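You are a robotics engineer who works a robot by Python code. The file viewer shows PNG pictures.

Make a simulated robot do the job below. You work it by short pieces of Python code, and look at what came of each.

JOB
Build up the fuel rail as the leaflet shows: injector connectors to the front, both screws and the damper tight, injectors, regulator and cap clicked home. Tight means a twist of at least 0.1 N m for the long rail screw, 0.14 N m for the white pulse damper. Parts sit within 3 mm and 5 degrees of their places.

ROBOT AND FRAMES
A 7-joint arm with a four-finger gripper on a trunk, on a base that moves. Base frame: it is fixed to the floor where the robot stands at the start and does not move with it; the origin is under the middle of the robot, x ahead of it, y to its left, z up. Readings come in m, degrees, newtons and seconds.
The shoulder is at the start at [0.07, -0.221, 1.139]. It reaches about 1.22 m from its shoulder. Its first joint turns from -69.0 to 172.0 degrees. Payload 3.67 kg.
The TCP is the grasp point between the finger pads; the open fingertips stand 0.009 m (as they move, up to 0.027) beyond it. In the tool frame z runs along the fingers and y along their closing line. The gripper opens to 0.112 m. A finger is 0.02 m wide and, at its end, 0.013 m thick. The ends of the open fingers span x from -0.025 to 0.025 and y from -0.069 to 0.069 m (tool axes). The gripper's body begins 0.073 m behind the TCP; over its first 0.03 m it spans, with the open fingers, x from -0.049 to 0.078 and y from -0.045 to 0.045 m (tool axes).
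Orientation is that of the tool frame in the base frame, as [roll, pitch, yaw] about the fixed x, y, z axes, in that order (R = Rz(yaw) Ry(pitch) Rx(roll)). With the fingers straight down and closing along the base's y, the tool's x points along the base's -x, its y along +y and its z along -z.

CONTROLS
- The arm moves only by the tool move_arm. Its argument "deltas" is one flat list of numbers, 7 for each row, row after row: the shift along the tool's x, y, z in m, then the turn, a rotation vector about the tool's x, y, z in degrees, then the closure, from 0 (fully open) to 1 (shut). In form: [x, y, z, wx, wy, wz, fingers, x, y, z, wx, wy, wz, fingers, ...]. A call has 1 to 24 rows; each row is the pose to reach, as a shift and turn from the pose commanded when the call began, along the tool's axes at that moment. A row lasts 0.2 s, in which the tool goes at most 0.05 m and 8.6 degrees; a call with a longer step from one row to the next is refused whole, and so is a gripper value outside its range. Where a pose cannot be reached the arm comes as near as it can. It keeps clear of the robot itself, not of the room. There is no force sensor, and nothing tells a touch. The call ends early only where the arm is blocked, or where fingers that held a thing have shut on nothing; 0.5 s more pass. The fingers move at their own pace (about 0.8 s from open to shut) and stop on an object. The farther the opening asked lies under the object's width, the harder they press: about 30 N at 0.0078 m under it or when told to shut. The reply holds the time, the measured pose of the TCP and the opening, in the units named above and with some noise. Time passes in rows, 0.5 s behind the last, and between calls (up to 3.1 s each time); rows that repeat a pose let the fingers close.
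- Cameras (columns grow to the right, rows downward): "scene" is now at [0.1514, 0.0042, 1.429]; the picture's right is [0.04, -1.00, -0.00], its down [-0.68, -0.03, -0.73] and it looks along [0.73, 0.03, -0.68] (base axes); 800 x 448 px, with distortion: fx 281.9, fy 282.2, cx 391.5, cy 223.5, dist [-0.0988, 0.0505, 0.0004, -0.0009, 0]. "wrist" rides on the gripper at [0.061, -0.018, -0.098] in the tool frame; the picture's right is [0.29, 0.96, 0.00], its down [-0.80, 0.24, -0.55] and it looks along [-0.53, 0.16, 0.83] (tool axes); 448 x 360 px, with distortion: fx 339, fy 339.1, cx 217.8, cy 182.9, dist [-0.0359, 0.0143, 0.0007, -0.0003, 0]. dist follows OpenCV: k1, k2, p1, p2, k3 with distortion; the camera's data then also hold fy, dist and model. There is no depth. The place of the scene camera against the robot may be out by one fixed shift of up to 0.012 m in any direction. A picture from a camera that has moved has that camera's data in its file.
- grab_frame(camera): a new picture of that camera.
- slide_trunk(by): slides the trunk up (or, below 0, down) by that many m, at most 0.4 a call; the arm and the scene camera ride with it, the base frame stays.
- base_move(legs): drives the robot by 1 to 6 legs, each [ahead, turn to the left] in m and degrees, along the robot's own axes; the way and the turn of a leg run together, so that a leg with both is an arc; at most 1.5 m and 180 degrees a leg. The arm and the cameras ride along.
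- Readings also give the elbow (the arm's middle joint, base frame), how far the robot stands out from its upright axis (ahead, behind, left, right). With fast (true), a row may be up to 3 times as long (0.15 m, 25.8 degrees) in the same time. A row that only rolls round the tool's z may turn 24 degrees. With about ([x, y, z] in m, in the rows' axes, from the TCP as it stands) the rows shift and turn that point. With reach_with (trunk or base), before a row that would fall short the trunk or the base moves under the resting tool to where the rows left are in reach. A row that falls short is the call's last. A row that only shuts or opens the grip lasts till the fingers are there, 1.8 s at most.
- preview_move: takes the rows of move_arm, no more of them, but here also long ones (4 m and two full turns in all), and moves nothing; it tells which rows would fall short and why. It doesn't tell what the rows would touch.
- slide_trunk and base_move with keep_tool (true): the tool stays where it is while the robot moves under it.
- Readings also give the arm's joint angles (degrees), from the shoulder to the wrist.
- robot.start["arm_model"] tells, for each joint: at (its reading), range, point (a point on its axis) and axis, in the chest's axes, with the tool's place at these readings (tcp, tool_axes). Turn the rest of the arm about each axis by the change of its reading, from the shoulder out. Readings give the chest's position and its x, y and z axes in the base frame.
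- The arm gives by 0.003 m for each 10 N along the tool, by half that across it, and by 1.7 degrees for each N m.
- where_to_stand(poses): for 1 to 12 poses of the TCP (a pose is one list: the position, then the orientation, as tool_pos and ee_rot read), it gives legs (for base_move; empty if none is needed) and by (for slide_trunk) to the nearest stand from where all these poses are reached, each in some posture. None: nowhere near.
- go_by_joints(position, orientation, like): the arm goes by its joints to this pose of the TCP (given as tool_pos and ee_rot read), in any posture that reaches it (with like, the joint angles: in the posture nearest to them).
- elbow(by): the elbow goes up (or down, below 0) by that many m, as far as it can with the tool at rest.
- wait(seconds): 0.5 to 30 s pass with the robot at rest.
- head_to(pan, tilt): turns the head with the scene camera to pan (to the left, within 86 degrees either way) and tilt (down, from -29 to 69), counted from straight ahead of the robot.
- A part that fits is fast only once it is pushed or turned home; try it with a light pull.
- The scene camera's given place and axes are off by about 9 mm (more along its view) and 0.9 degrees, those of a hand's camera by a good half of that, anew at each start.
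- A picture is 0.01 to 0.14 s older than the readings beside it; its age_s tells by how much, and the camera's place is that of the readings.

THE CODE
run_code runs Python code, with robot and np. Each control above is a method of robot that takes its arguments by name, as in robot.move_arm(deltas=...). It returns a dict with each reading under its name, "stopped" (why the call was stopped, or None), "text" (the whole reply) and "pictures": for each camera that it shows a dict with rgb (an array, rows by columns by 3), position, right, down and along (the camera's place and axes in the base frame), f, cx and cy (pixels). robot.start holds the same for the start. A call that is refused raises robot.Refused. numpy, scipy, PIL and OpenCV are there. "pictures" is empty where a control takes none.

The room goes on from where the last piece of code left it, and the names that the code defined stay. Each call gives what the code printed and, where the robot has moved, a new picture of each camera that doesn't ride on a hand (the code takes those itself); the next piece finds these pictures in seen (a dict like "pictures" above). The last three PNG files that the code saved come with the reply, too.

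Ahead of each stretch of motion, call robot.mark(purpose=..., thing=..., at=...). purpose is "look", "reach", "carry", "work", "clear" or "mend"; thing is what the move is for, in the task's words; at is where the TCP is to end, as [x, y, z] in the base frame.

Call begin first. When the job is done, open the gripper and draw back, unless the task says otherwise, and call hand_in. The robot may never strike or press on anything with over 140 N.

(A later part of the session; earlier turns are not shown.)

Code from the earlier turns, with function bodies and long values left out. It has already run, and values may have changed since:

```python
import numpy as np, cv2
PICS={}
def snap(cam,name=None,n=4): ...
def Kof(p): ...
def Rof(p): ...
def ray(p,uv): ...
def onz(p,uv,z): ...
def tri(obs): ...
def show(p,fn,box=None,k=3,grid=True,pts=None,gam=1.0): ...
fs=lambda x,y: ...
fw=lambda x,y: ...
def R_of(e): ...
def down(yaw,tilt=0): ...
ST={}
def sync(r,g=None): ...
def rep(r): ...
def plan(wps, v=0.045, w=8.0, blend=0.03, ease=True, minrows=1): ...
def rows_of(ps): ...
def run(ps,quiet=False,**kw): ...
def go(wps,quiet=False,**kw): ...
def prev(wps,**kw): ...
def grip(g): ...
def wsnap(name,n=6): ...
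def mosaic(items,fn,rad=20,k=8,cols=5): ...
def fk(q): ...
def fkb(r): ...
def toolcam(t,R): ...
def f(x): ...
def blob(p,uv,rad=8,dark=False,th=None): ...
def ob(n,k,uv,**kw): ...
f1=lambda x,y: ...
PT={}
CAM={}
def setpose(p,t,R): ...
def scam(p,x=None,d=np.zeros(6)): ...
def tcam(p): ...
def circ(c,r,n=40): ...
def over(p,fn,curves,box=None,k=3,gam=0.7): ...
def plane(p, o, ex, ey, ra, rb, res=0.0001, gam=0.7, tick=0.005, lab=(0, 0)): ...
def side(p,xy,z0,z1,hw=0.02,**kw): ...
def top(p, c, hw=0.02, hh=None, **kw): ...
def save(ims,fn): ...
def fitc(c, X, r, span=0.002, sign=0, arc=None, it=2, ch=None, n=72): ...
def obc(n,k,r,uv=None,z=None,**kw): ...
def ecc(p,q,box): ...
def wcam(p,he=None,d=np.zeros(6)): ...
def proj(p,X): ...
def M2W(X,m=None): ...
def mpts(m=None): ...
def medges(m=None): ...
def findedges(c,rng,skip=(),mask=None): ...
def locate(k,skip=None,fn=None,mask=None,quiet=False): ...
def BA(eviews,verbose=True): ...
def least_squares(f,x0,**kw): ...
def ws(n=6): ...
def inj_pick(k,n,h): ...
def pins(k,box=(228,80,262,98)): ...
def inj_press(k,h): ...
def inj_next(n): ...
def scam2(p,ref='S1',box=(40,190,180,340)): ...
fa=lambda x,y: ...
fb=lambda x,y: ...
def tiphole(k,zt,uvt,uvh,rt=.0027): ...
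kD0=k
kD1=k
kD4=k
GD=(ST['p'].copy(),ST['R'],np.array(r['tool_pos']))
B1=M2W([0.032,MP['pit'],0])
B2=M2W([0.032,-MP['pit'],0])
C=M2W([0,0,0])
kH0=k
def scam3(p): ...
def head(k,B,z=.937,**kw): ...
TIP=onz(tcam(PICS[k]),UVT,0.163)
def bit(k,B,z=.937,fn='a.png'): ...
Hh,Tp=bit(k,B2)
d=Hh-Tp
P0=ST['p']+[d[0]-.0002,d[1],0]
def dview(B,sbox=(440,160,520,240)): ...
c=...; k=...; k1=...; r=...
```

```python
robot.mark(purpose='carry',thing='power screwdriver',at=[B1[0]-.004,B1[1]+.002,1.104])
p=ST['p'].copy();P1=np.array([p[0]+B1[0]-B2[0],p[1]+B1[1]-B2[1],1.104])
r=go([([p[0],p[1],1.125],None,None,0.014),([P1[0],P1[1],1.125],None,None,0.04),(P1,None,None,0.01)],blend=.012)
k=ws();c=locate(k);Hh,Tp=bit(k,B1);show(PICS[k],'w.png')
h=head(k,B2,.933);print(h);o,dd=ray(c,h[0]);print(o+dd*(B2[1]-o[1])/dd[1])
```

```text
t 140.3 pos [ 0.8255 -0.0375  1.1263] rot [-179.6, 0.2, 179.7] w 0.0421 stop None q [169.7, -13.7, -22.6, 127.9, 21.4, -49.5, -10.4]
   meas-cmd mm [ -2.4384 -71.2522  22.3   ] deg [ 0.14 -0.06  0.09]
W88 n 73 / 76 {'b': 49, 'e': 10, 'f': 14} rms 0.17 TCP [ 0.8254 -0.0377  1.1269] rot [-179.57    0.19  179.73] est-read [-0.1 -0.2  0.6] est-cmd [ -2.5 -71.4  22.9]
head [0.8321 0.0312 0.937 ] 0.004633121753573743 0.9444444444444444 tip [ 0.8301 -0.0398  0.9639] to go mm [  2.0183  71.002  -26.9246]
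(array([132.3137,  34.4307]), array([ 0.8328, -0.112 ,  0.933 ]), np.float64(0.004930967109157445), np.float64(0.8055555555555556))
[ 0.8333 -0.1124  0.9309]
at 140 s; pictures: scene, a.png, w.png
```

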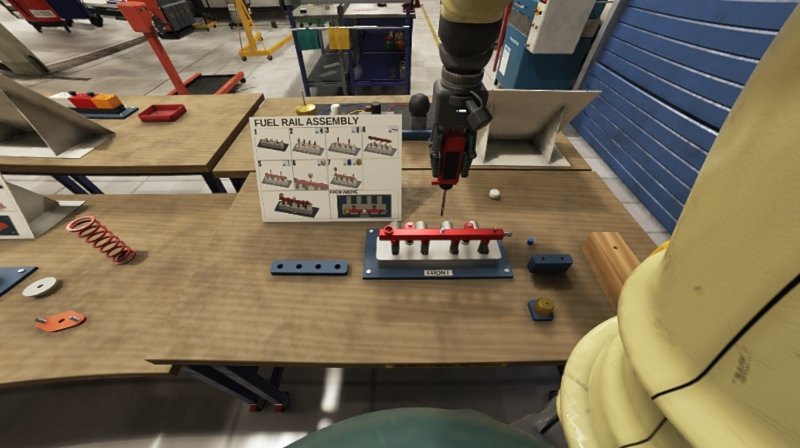

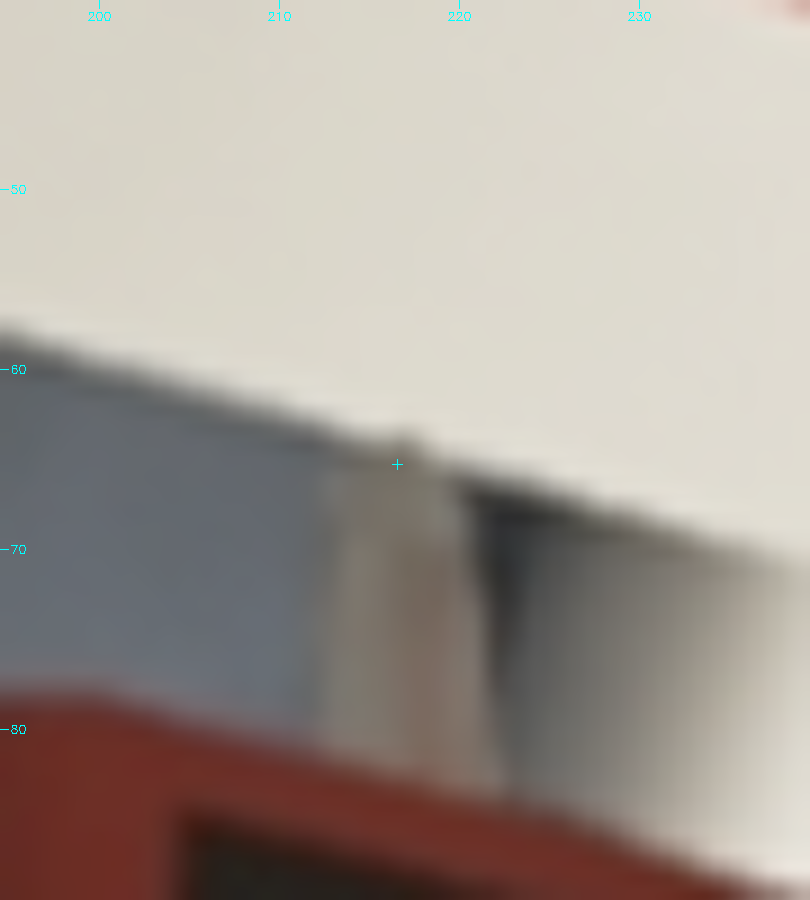

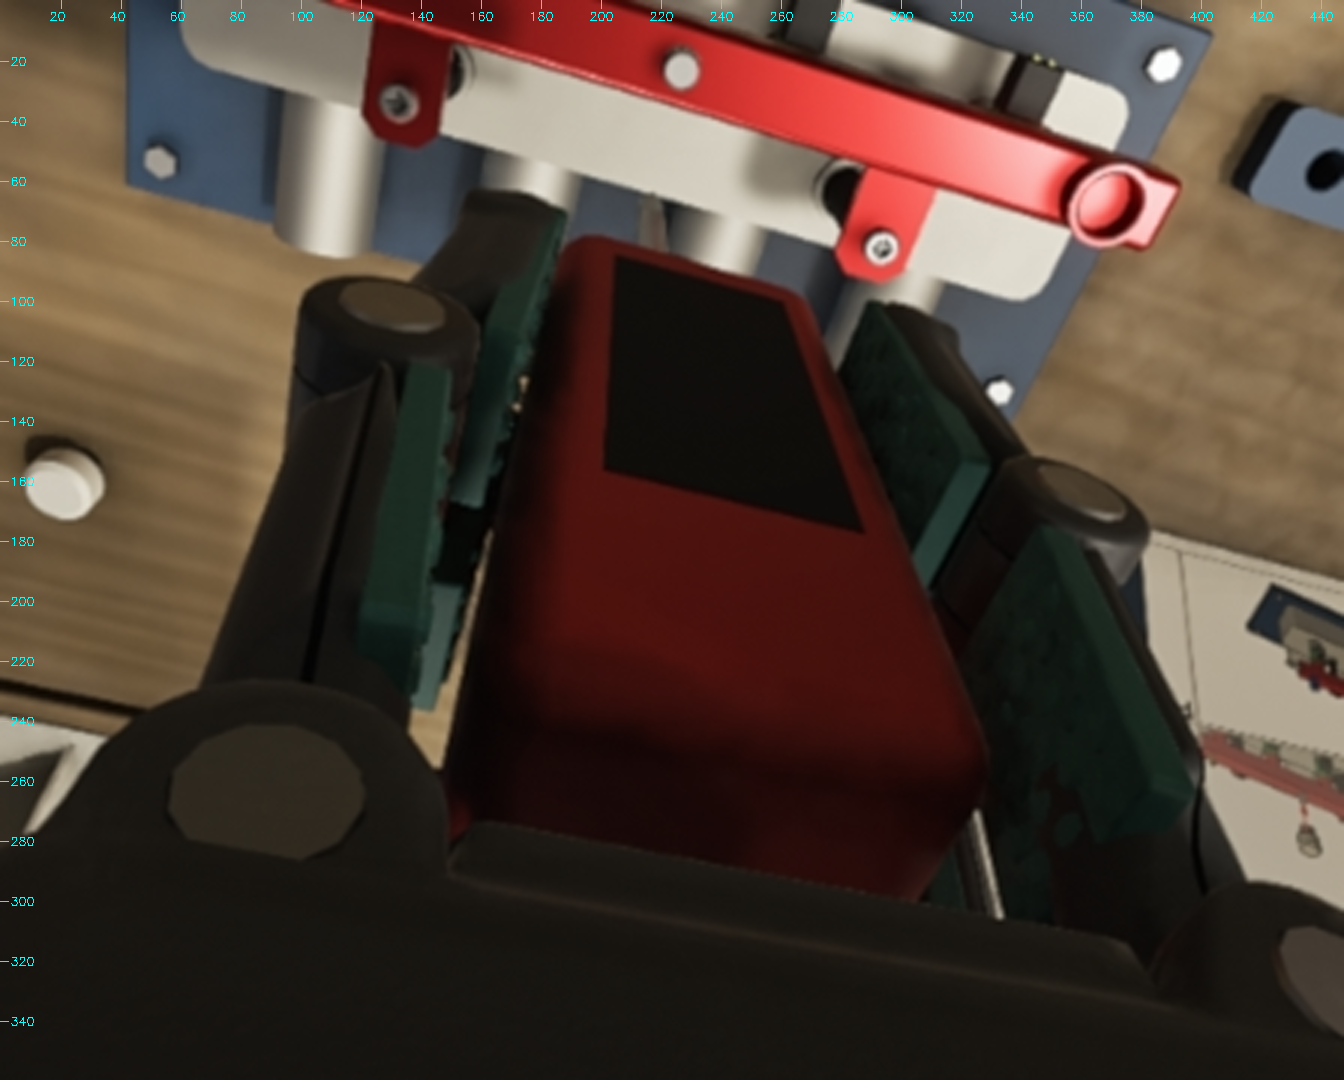

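```python
print(r['text']);print({a:b for a,b in r.items() if a not in('text','pictures')}.keys())
ST['p']=c['ep'].copy()
prev([([P1[0],P1[1],1.115],None,None,0.03),(P1,None,None,0.01)],blend=.012)
```

```text
t: 140.3
tool_pos: [0.8255, -0.0375, 1.1263]
ee_rot: [-179.6, 0.2, 179.7]
grip_width: 0.0421
joint angles: [169.7, -13.7, -22.6, 127.9, 21.4, -49.5, -10.4]
elbow: [0.4434, 0.0244, 1.6348]
out of reach, approached as far as the arm can: row 5 (row 5: the arm would meet the robot's body; short by 0.008 m and 0.0 degrees)
joints allow a turn about the tool's z of: [0.0, -160.0]
trunk travel left (down, up): [-0.587, 0.253]
robot x, y, heading: [0.2201, 0.0449, 24.2]
stands out: [0.589, 0.28, 0.3, 0.392]
chest position: [0.2199, 0.0466, 1.1372]
chest axes: [[0.9114, 0.4115, -0.0003], [-0.4115, 0.9114, 0.0003], [0.0004, -0.0001, 1.0]]
head pan, tilt: [-24.0, 47.1]
dict_keys(['stopped', 't', 'tool_pos', 'ee_rot', 'grip_width', 'joint angles', 'elbow', 'out of reach, approached as far as the arm can', "joints allow a turn about the tool's z of", 'trunk travel left (down, up)', 'robot x, y, heading', 'stands out', 'chest position', 'chest axes', 'head pan, tilt'])
5 every row is in reach
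at 140 s; pictures: scene
```

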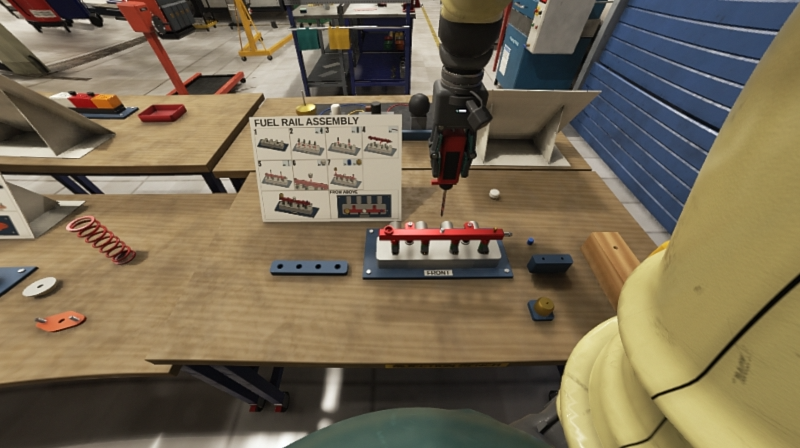

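```python
def run(ps,quiet=False,**kw):
    for i in range(0,len(ps),24):
        ch=ps[i:i+24]
        r=robot.move_arm(deltas=rows_of(ch),**kw)
        ST['p'],ST['R'],ST['g']=ch[-1];ST['r']=r
        if r['stopped'] or 'out of reach' in r['text']:
            print('STOPPED',r['text']);sync(r);raise RuntimeError('move ended short')
    if not quiet: rep(r)
    return r
P1=np.array([B1[0],B1[1],0.937])-c['eR'].apply(TIP)
r=go([([P1[0],P1[1],1.117],None,None,0.025),(P1+[0,0,.007],None,None,0.008)],blend=.008)
print(r['text']);k=ws();c=locate(k);Hh,Tp=bit(k,B1)
```

```text
t 141.9 pos [0.8294 0.0357 1.1056] rot [-179.7, 0.0, 179.8] w 0.0421 stop None q [168.6, -12.0, -12.5, 126.2, 18.9, -46.6, 1.1]
   meas-cmd mm [ 1.7487  1.8841 -1.3742] deg [ 0.04  0.14 -0.01]
t: 141.9
tool_pos: [0.8294, 0.0357, 1.1056]
ee_rot: [-179.7, 0.0, 179.8]
grip_width: 0.0421
joint angles: [168.6, -12.0, -12.5, 126.2, 18.9, -46.6, 1.1]
elbow: [0.4577, 0.0214, 1.6332]
joints allow a turn about the tool's z of: [10.0, -180.0]
trunk travel left (down, up): [-0.587, 0.253]
robot x, y, heading: [0.2201, 0.0449, 24.2]
stands out: [0.62, 0.28, 0.3, 0.323]
chest position: [0.2199, 0.0464, 1.1373]
chest axes: [[0.9113, 0.4117, -0.0003], [-0.4117, 0.9113, 0.0004], [0.0004, -0.0003, 1.0]]
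head pan, tilt: [-24.0, 47.1]
W89 n 52 / 56 {'b': 44, 'e': 8} rms 0.14 TCP [0.8293 0.035  1.1055] rot [-179.61   -0.02  179.73] est-read [-0.1 -0.7 -0.1] est-cmd [ 1.6  1.2 -1.5]
head [0.8322 0.0315 0.937 ] 0.004599279531264862 1.0 tip [0.8333 0.033  0.9425] to go mm [-1.1461 -1.4522 -5.5015]
at 142 s; pictures: scene, a.png
```

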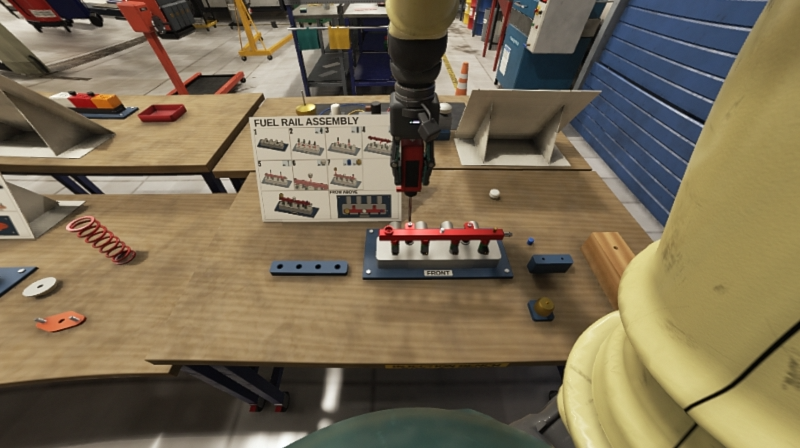

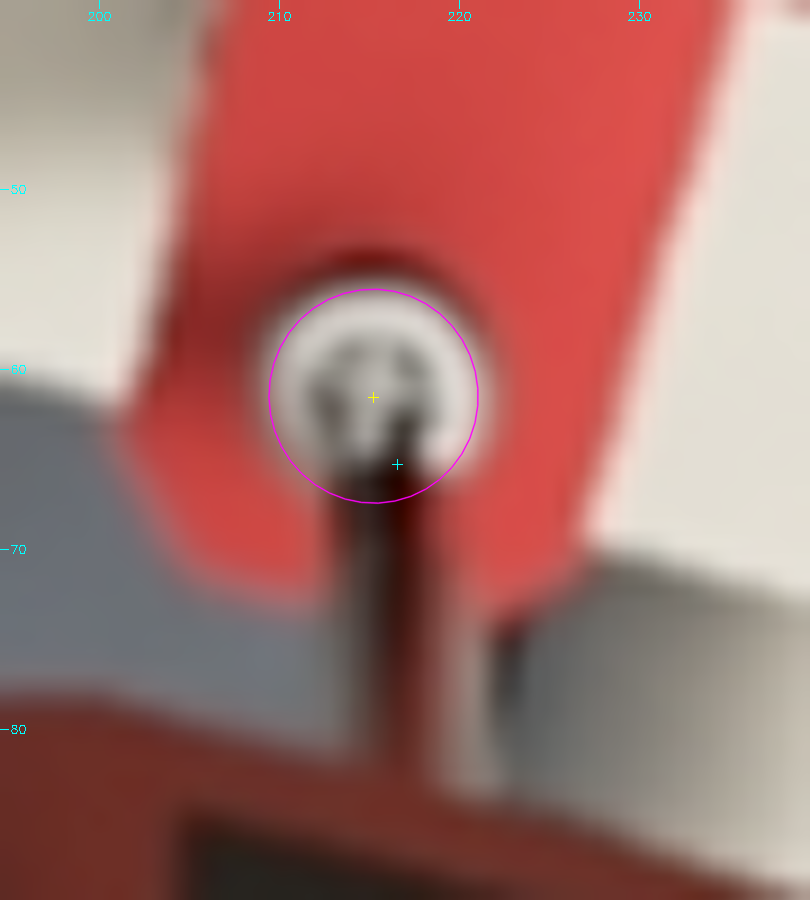

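```python
d=Hh-Tp;ST['p']=c['ep'].copy();P0=ST['p']+[d[0]*.85,d[1]*.85,0]
robot.mark(purpose='work',thing='long rail screw',at=[P0[0],P0[1],1.094])
at=lambda z:np.array([P0[0],P0[1],z])
r=go([(at(1.1025),None,None),(at(1.0975),None,None)],v=0.003,blend=0)
k,c=dview(B1,(375,160,455,240));Tp=c['ep']+c['eR'].apply(TIP)
assert np.linalg.norm((Tp-Hh)[:2])<.0013
r=run([(at(z),ST['R'],1.0) for z in np.r_[1.095,np.linspace(1.093,1.088,17)]])
k,c=dview(B1,(375,160,455,240))
for i in range(4):
    k1=k;z1=c['ep'][2];r=robot.wait(seconds=1.0);ST['r']=r;rep(r);k,c=dview(B1,(375,160,455,240));df=np.abs(PICS[k1]['rgb'][58:74,210:224].astype(float)-PICS[k]['rgb'][58:74,210:224]).mean();print(df)
    if df<2.5: break
```

```text
t 142.9 pos [0.8274 0.034  1.0987] rot [-179.7, -0.1, 179.8] w 0.0421 stop None q [168.1, -11.7, -12.4, 126.6, 19.0, -45.9, 0.9]
   meas-cmd mm [-0.8792  0.1992  1.2   ] deg [ 0.04  0.24 -0.01]
W90 n 53 / 54 {'b': 44, 'e': 7, 'f': 2} rms 0.11 TCP [0.8276 0.0337 1.099 ] rot [-179.67   -0.07  179.76] est-read [ 0.2 -0.3  0.3] est-cmd [-0.7 -0.1  1.5]
tip [0.8315 0.0319 0.936 ] held (array([-0.552 , -0.6201], dtype=float32), 0.9)
t 148.0 pos [0.8271 0.0339 1.095 ] rot [-179.7, -0.1, -179.2] w 0.0421 stop None q [167.7, -11.3, -12.2, 126.7, 18.6, -45.2, 0.3]
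   meas-cmd mm [-1.1792  0.0992  7.    ] deg [ 0.04  0.24 -1.01]
W91 n 51 / 53 {'b': 41, 'e': 7, 'f': 3} rms 0.15 TCP [0.8274 0.0335 1.0948] rot [-179.62   -0.06 -179.15] est-read [ 0.3 -0.4 -0.2] est-cmd [-0.9 -0.3  6.8]
tip [0.8314 0.0316 0.9318] held (array([-0.5559, -0.5401], dtype=float32), 0.902)
t 149.0 pos [0.8269 0.0339 1.095 ] rot [-179.5, -0.2, -179.4] w 0.0421 stop None q [167.7, -11.4, -12.2, 126.8, 18.8, -45.1, 0.5]
   meas-cmd mm [-1.3792  0.0992  7.    ] deg [ 0.24  0.33 -0.81]
W92 n 50 / 52 {'b': 40, 'e': 7, 'f': 3} rms 0.09 TCP [0.8276 0.034  1.0949] rot [-179.52   -0.1  -179.53] est-read [ 0.7  0.1 -0.1] est-cmd [-0.7  0.2  6.9]
tip [0.8315 0.0317 0.9319] held (array([-0.5414, -0.5036], dtype=float32), 0.901)
1.0982142857142858
at 149 s; pictures: scene, dW90.png, dW91.png, dW92.png
```

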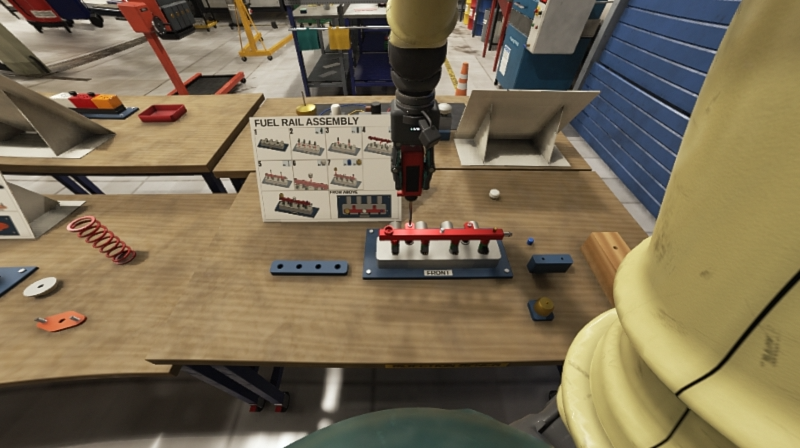

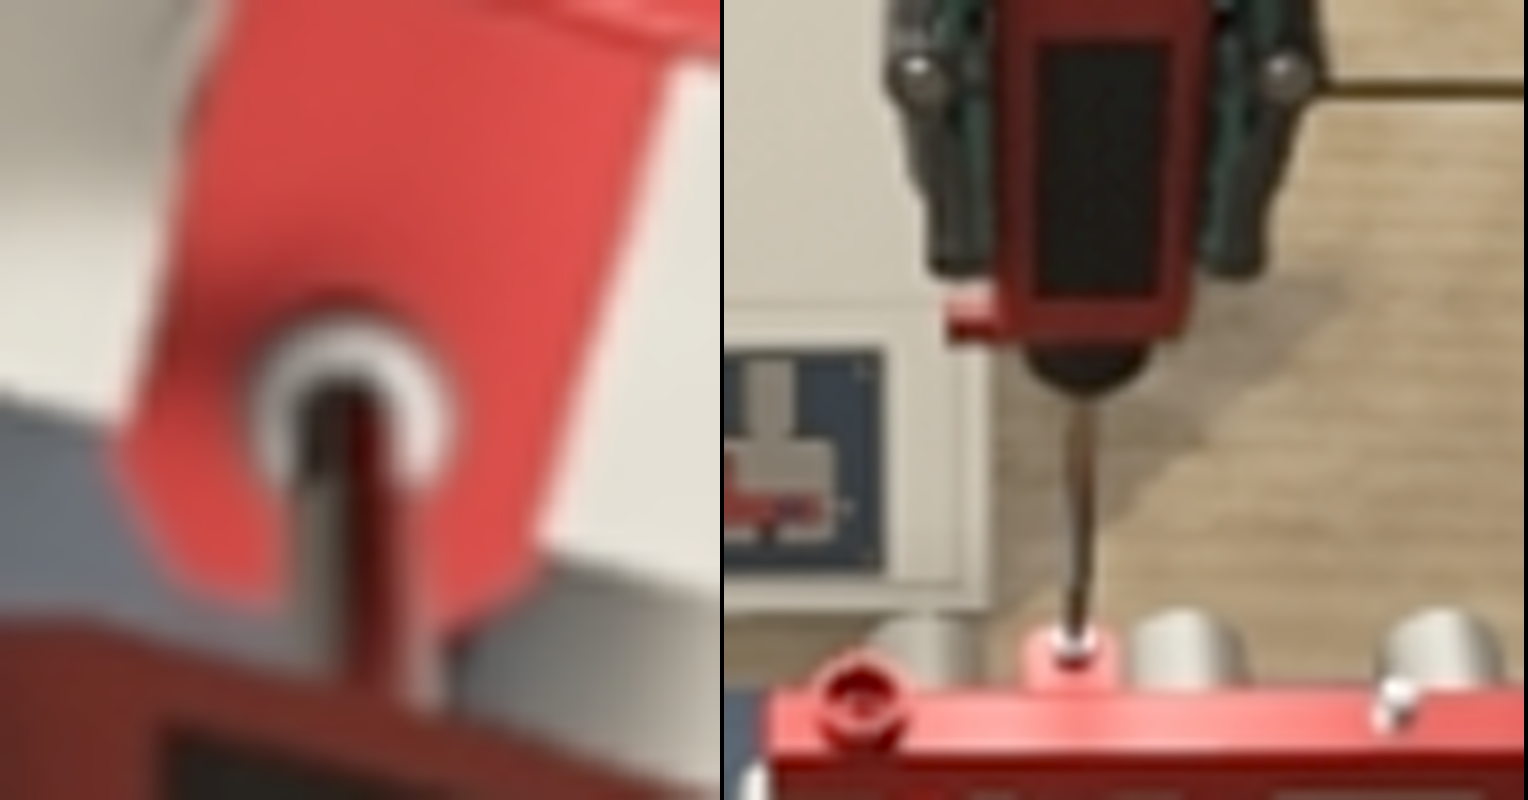

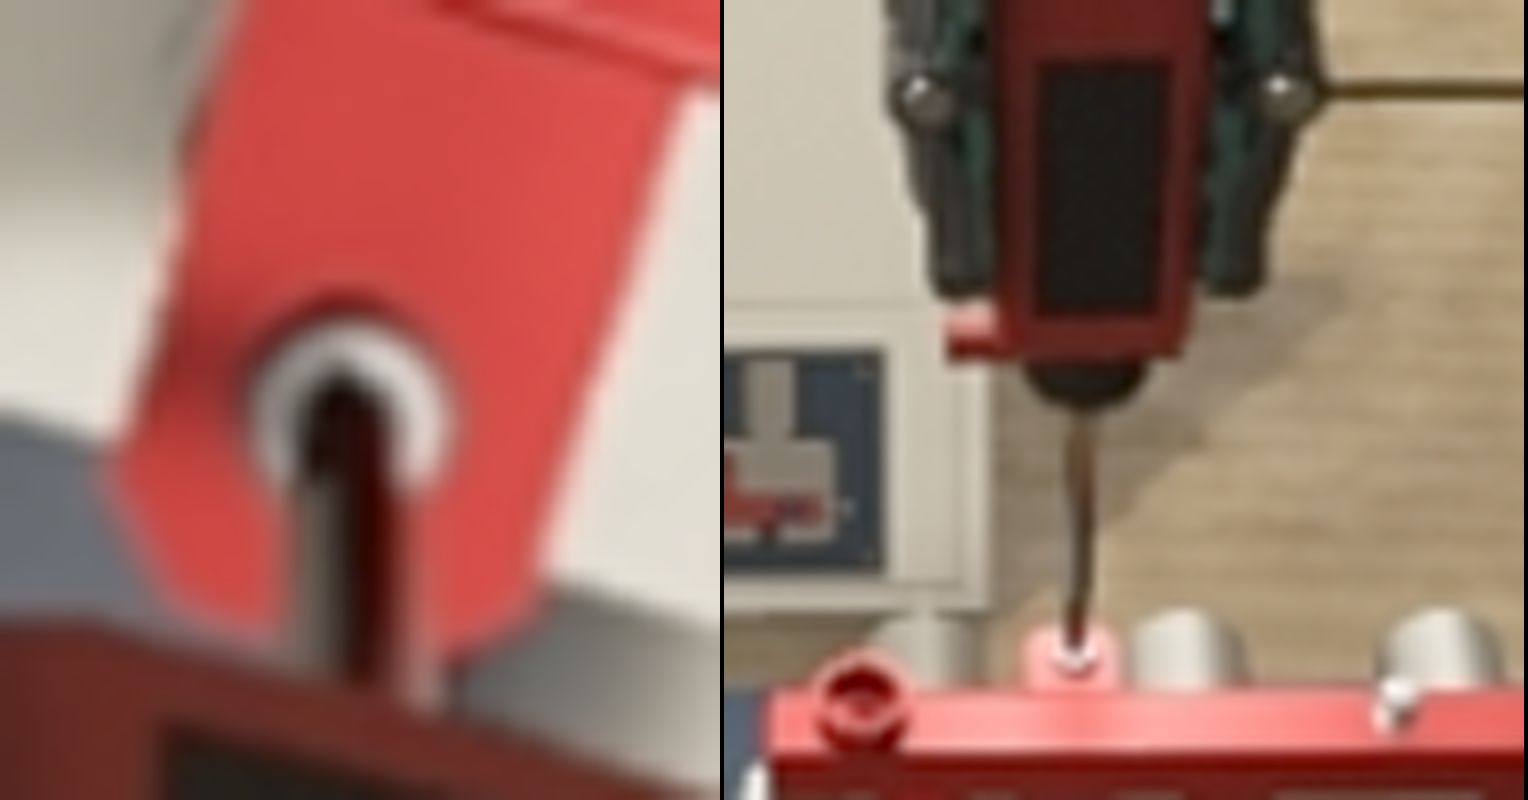

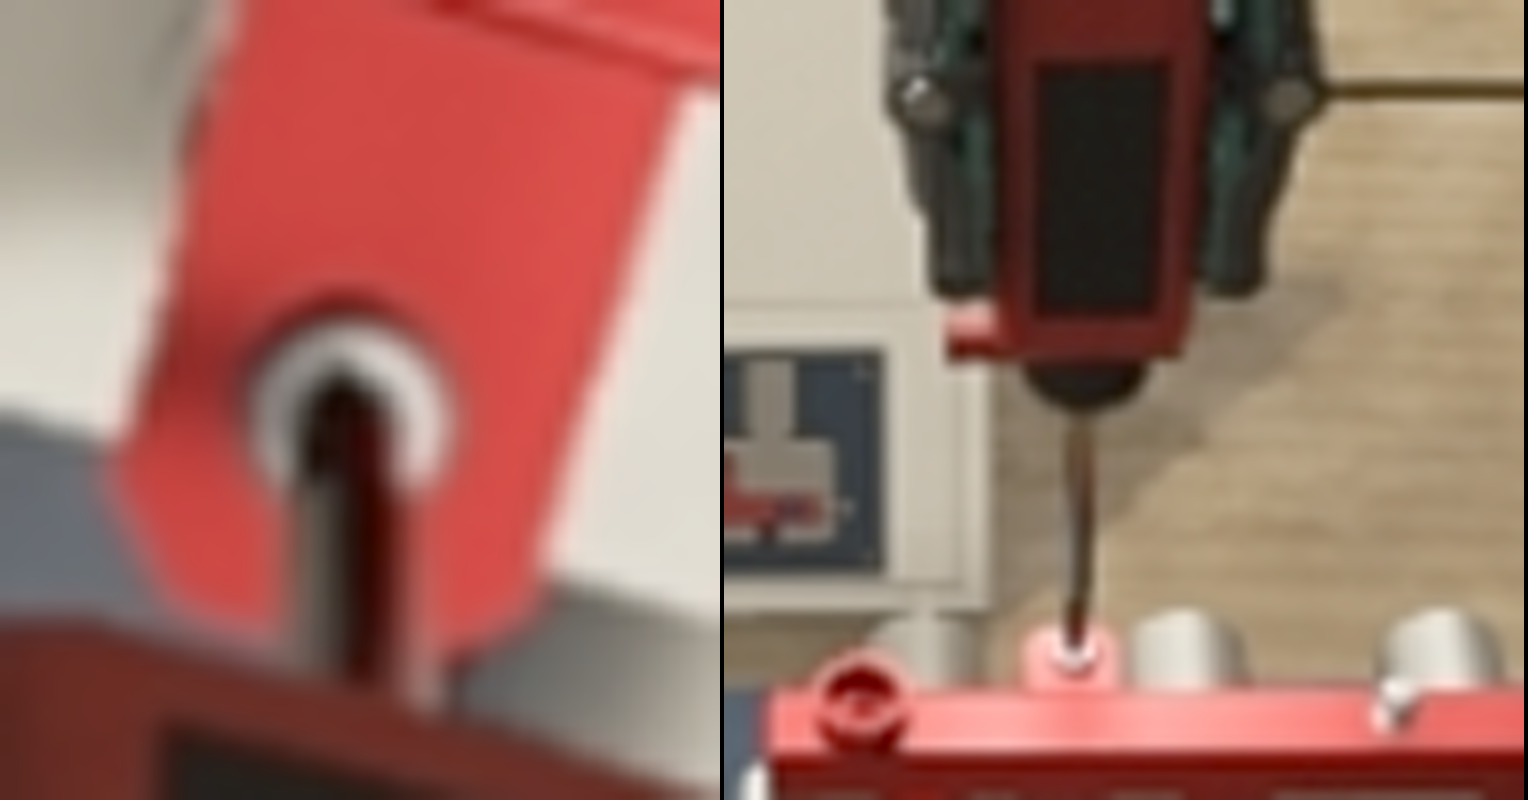

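```python
p=ST['p'].copy();G=GD[2].copy()
robot.mark(purpose='carry',thing='power screwdriver',at=[G[0],G[1],0.989])
wp=[([p[0],p[1],1.116],None,None,0.014),([p[0]+.004,p[1]-.08,1.124],None,None,0.035),([0.828,-0.24,1.125],None,None),([G[0],G[1],1.105],GD[1],None),([G[0],G[1],1.072],None,None,0.02)]
prev(wp,blend=.012);r=go(wp,blend=.012)
k=ws();c=wcam(PICS[k]);over(c,'w.png',[circ(PT['redhole'],.004),PT['yeltop'],PT['cap'],PT['bFR']]);over(c,'a.png',[c['ep']+c['eR'].apply(TIP)],box=(195,40,240,90),k=18,gam=.7)
```

```text
17 every row is in reach
t 153.0 pos [ 0.7903 -0.4851  1.0699] rot [179.9, -0.1, -180.0] w 0.0421 stop None q [156.6, 10.4, -71.2, 119.1, 26.5, -46.7, -65.2]
   meas-cmd mm [ 0.1  1.6 -2.1] deg [-0.1  0.1  0. ]
at 153 s; pictures: scene, w.png, a.png
```

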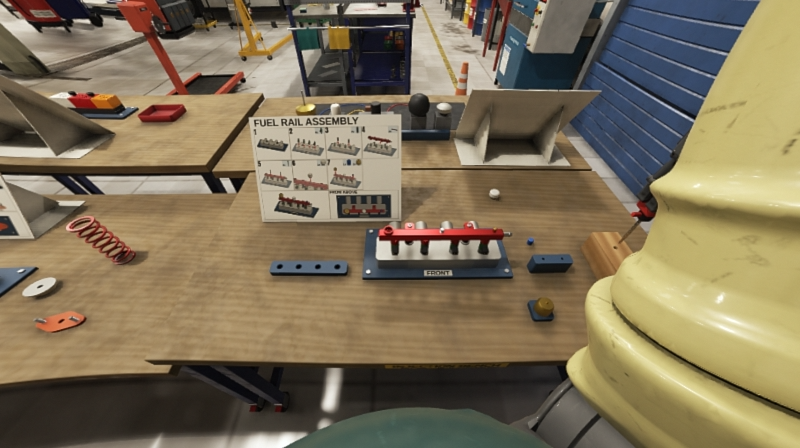

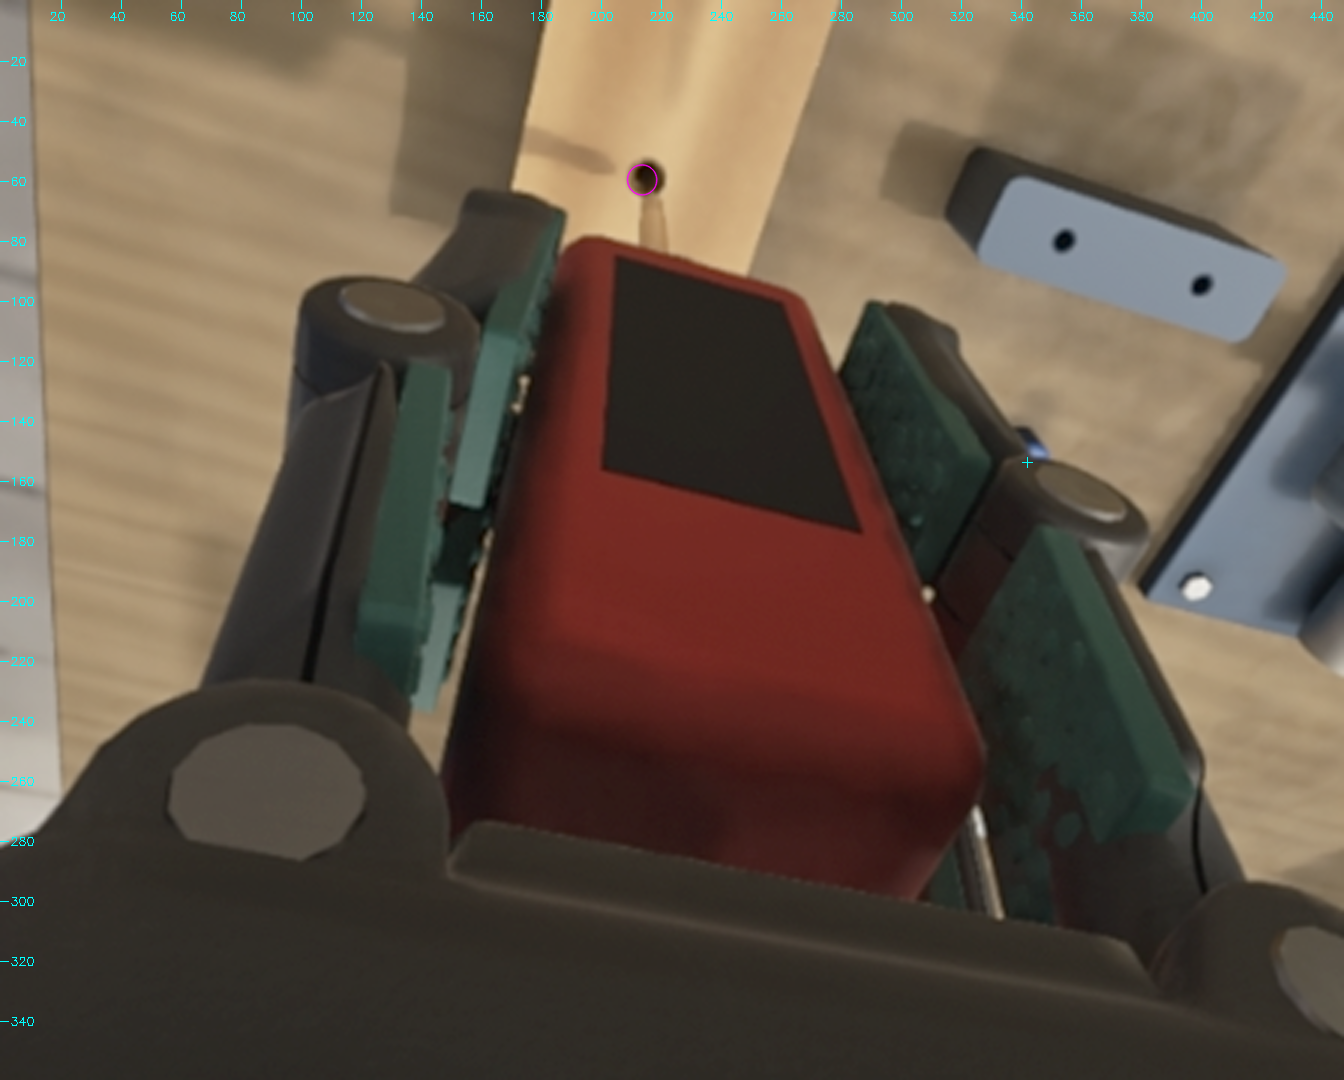

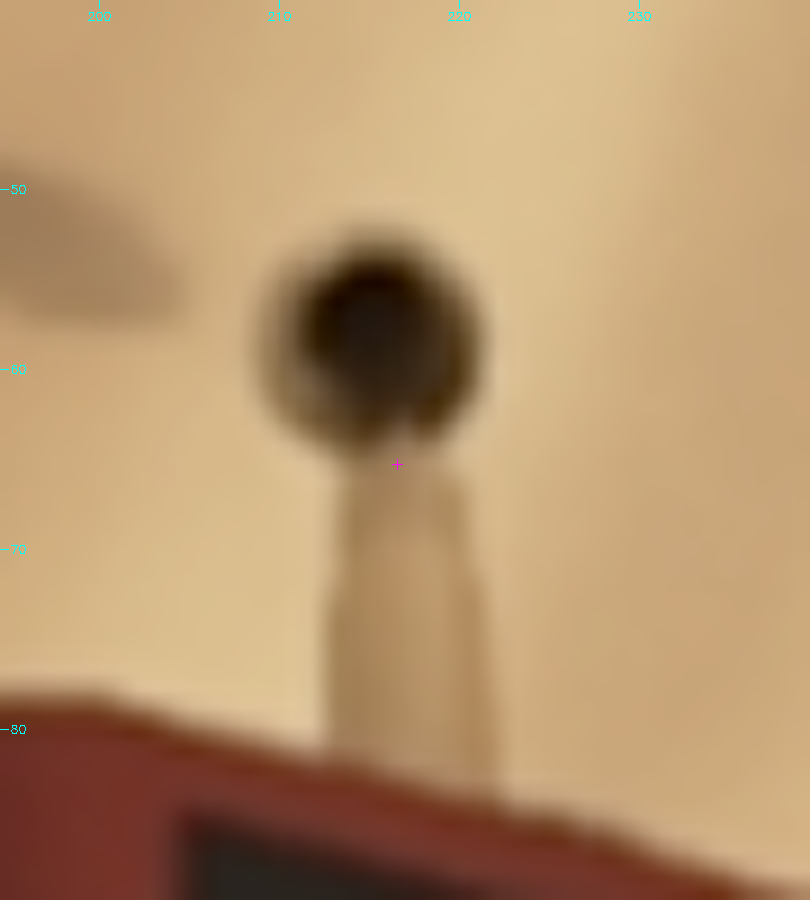

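```python
Hh=onz(c,(215.0,58.8),0.889);Tp=onz(c,(216.8,65.0),c['ep'][2]-.163);d=Hh-Tp;print(Hh,Tp,d)
ST['p']=c['ep']+[0,-.0003,.0005];P0=c['ep']+[d[0],d[1],0];k0=k
r=go([(at(1.058),None,None),(at(1.04),None,None)],v=0.008,blend=0)
k=ws();e=ecc(PICS[k0],PICS[k],(195,95,295,185));print(e)
assert r['tool_pos'][2]<1.0425
r=go([([P0[0],P0[1]-.0003,0.9885],None,None)],v=0.014)
k=ws();print(ecc(PICS[k0],PICS[k],(195,95,295,185)),ecc(PICS[kD4],PICS[k],(335,60,448,150)));show(PICS[k],'w.png')
```

```text
[ 0.7938 -0.4871  0.889 ] [ 0.7939 -0.4856  0.9069] [-0.     -0.0014 -0.0179]
t 154.7 pos [ 0.7913 -0.4875  1.0398] rot [179.8, -0.2, -180.0] w 0.0421 stop None q [156.1, 12.8, -69.9, 119.8, 27.0, -43.3, -65.5]
   meas-cmd mm [ 1.048  -0.9627 -0.2   ] deg [-0.2  0.2  0. ]
(array([0.0365, 0.0329], dtype=float32), 0.999)
t 156.1 pos [ 0.7909 -0.4879  0.9893] rot [179.8, -0.1, -179.9] w 0.0421 stop None q [154.7, 17.0, -67.6, 120.9, 28.8, -37.6, -67.0]
   meas-cmd mm [ 0.648  -1.0627  0.8   ] deg [-0.2  0.1 -0.1]
(array([-0.2201,  0.4098], dtype=float32), 0.978) (array([ 0.7141, -0.4037], dtype=float32), 0.992)
at 156 s; pictures: scene, w.png
```

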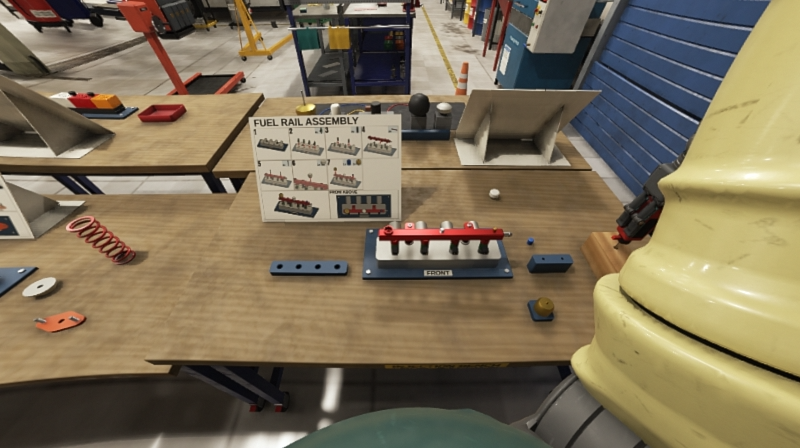

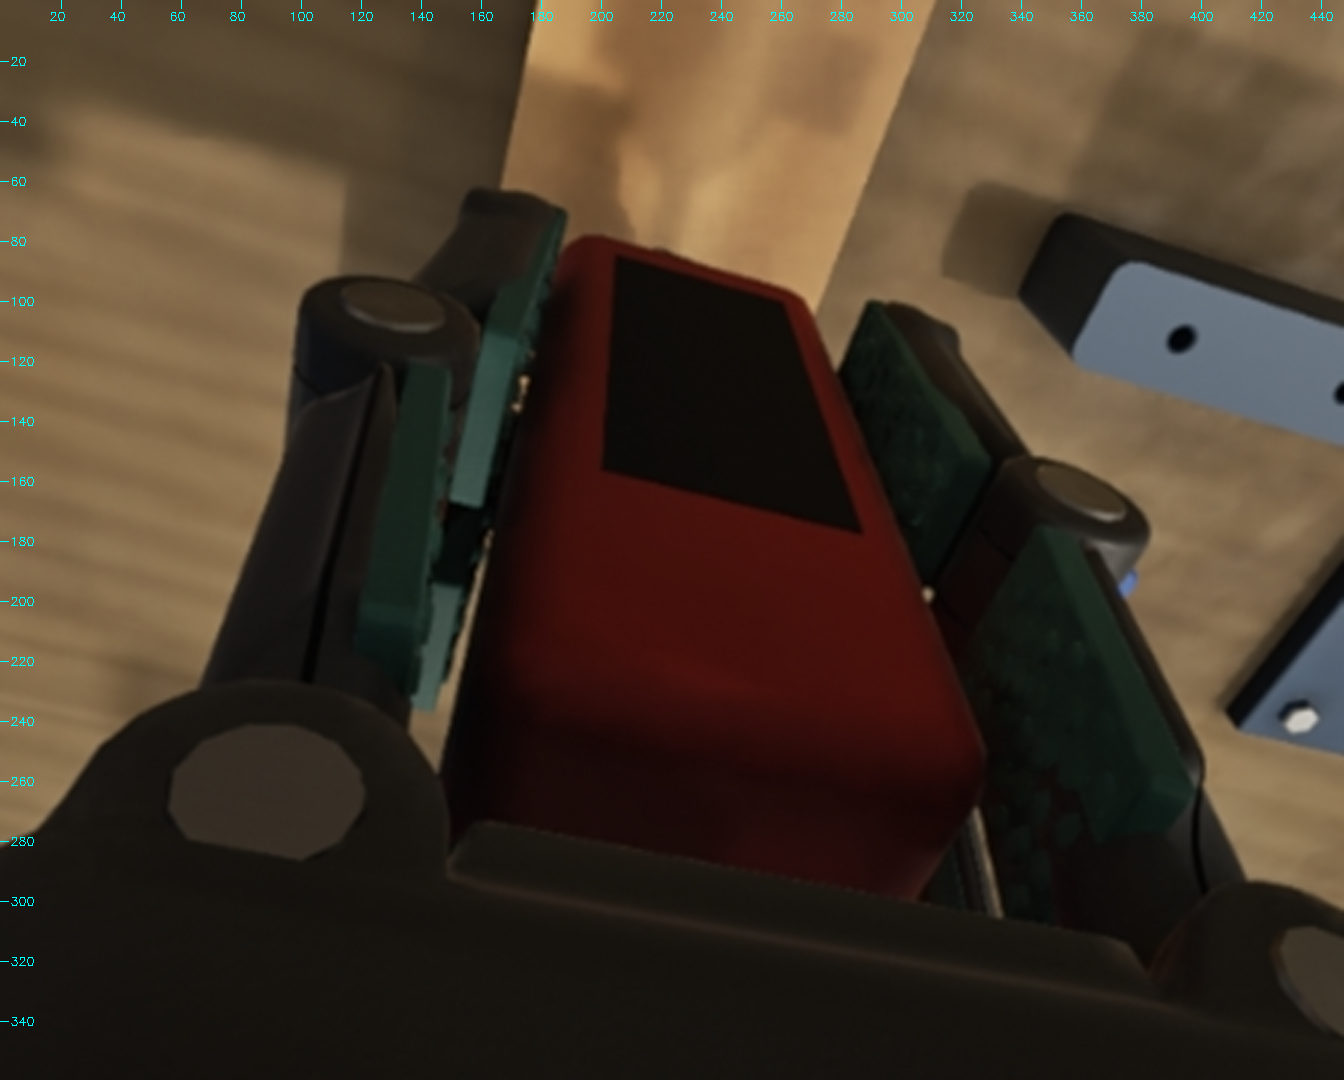

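```python
DA=PT['dam']
save([side(CAM[kk],DA,.80,.865,.022,res=.0001,gam=1.2) for kk in (kD0,kD1,kH0,'S1')],'a.png')
p=ST['p'].copy()
for y0,y1 in((360,30),(340,20),(330,0),(320,10)):
    wp=[([p[0],p[1],1.09],None,None),([DA[0],DA[1],0.95],down(240),None),([DA[0],DA[1],0.85],None,None),([DA[0]-.02,DA[1],0.97],down(270),None),([C[0],C[1],1.01],down(y0),None),([C[0],C[1],0.98],None,None),(None,down((2*y0+y1)/3),None),(None,down((y0+2*y1)/3),None),(None,down(y1),None)]
    print(y0,y1);prev(wp)
```

```text
360 30
71 every row is in reach
340 20
67 every row is in reach
330 0
67 every row is in reach
320 10
64 every row is in reach
at 156 s; pictures: scene, a.png
```

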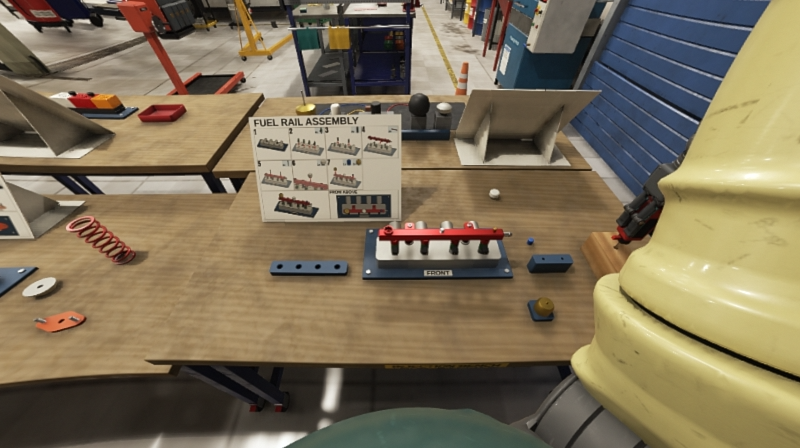

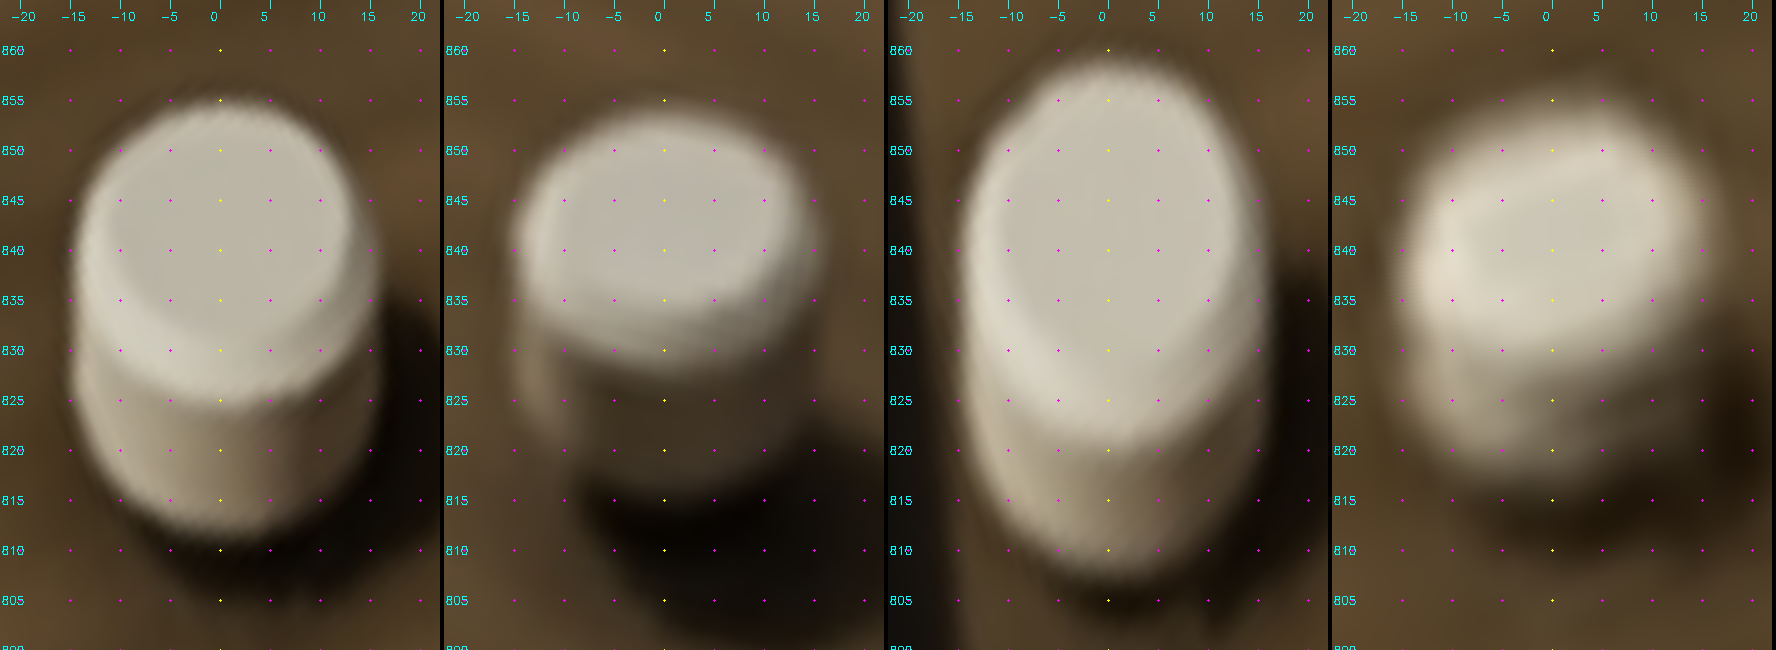

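```python
p=ST['p'].copy();robot.mark(purpose='clear',thing='power screwdriver',at=[p[0],p[1],1.09])
r=grip(0.42);k=ws();show(PICS[k],'a.png',k=2)
robot.mark(purpose='reach',thing='white pulse damper',at=[DA[0],DA[1],0.849])
wp=[([p[0],p[1],1.10],None,None,0.03),([DA[0]-.06,DA[1]-.05,1.0],down(245),None),([DA[0],DA[1],0.93],down(270),0.5),([DA[0],DA[1],0.895],None,None,0.02)]
prev(wp,blend=.02);r=go(wp,blend=.02)
k=ws();c=wcam(PICS[k]);over(c,'w.png',[circ(DA,.012),circ(DA-[0,0,.003],.015),circ(DA-[0,0,.016],.015)],gam=1)
```

```text
t 156.7 pos [ 0.7909 -0.488   0.9893] rot [179.8, -0.1, -179.9] w 0.0649 stop None q [154.7, 17.0, -67.5, 120.9, 28.8, -37.6, -66.9]
   meas-cmd mm [ 0.648  -1.1627  0.8   ] deg [-0.2  0.1 -0.1]
18 every row is in reach
t 161.0 pos [ 1.0605 -0.2543  0.8964] rot [-179.9, -0.1, -89.8] w 0.0547 stop None q [140.1, 21.1, -28.5, 100.1, 6.2, -35.7, -105.6]
   meas-cmd mm [ 1.0043 -0.6612  1.4   ] deg [ 0.1  0.1 -0.2]
at 161 s; pictures: scene, a.png, w.png
```

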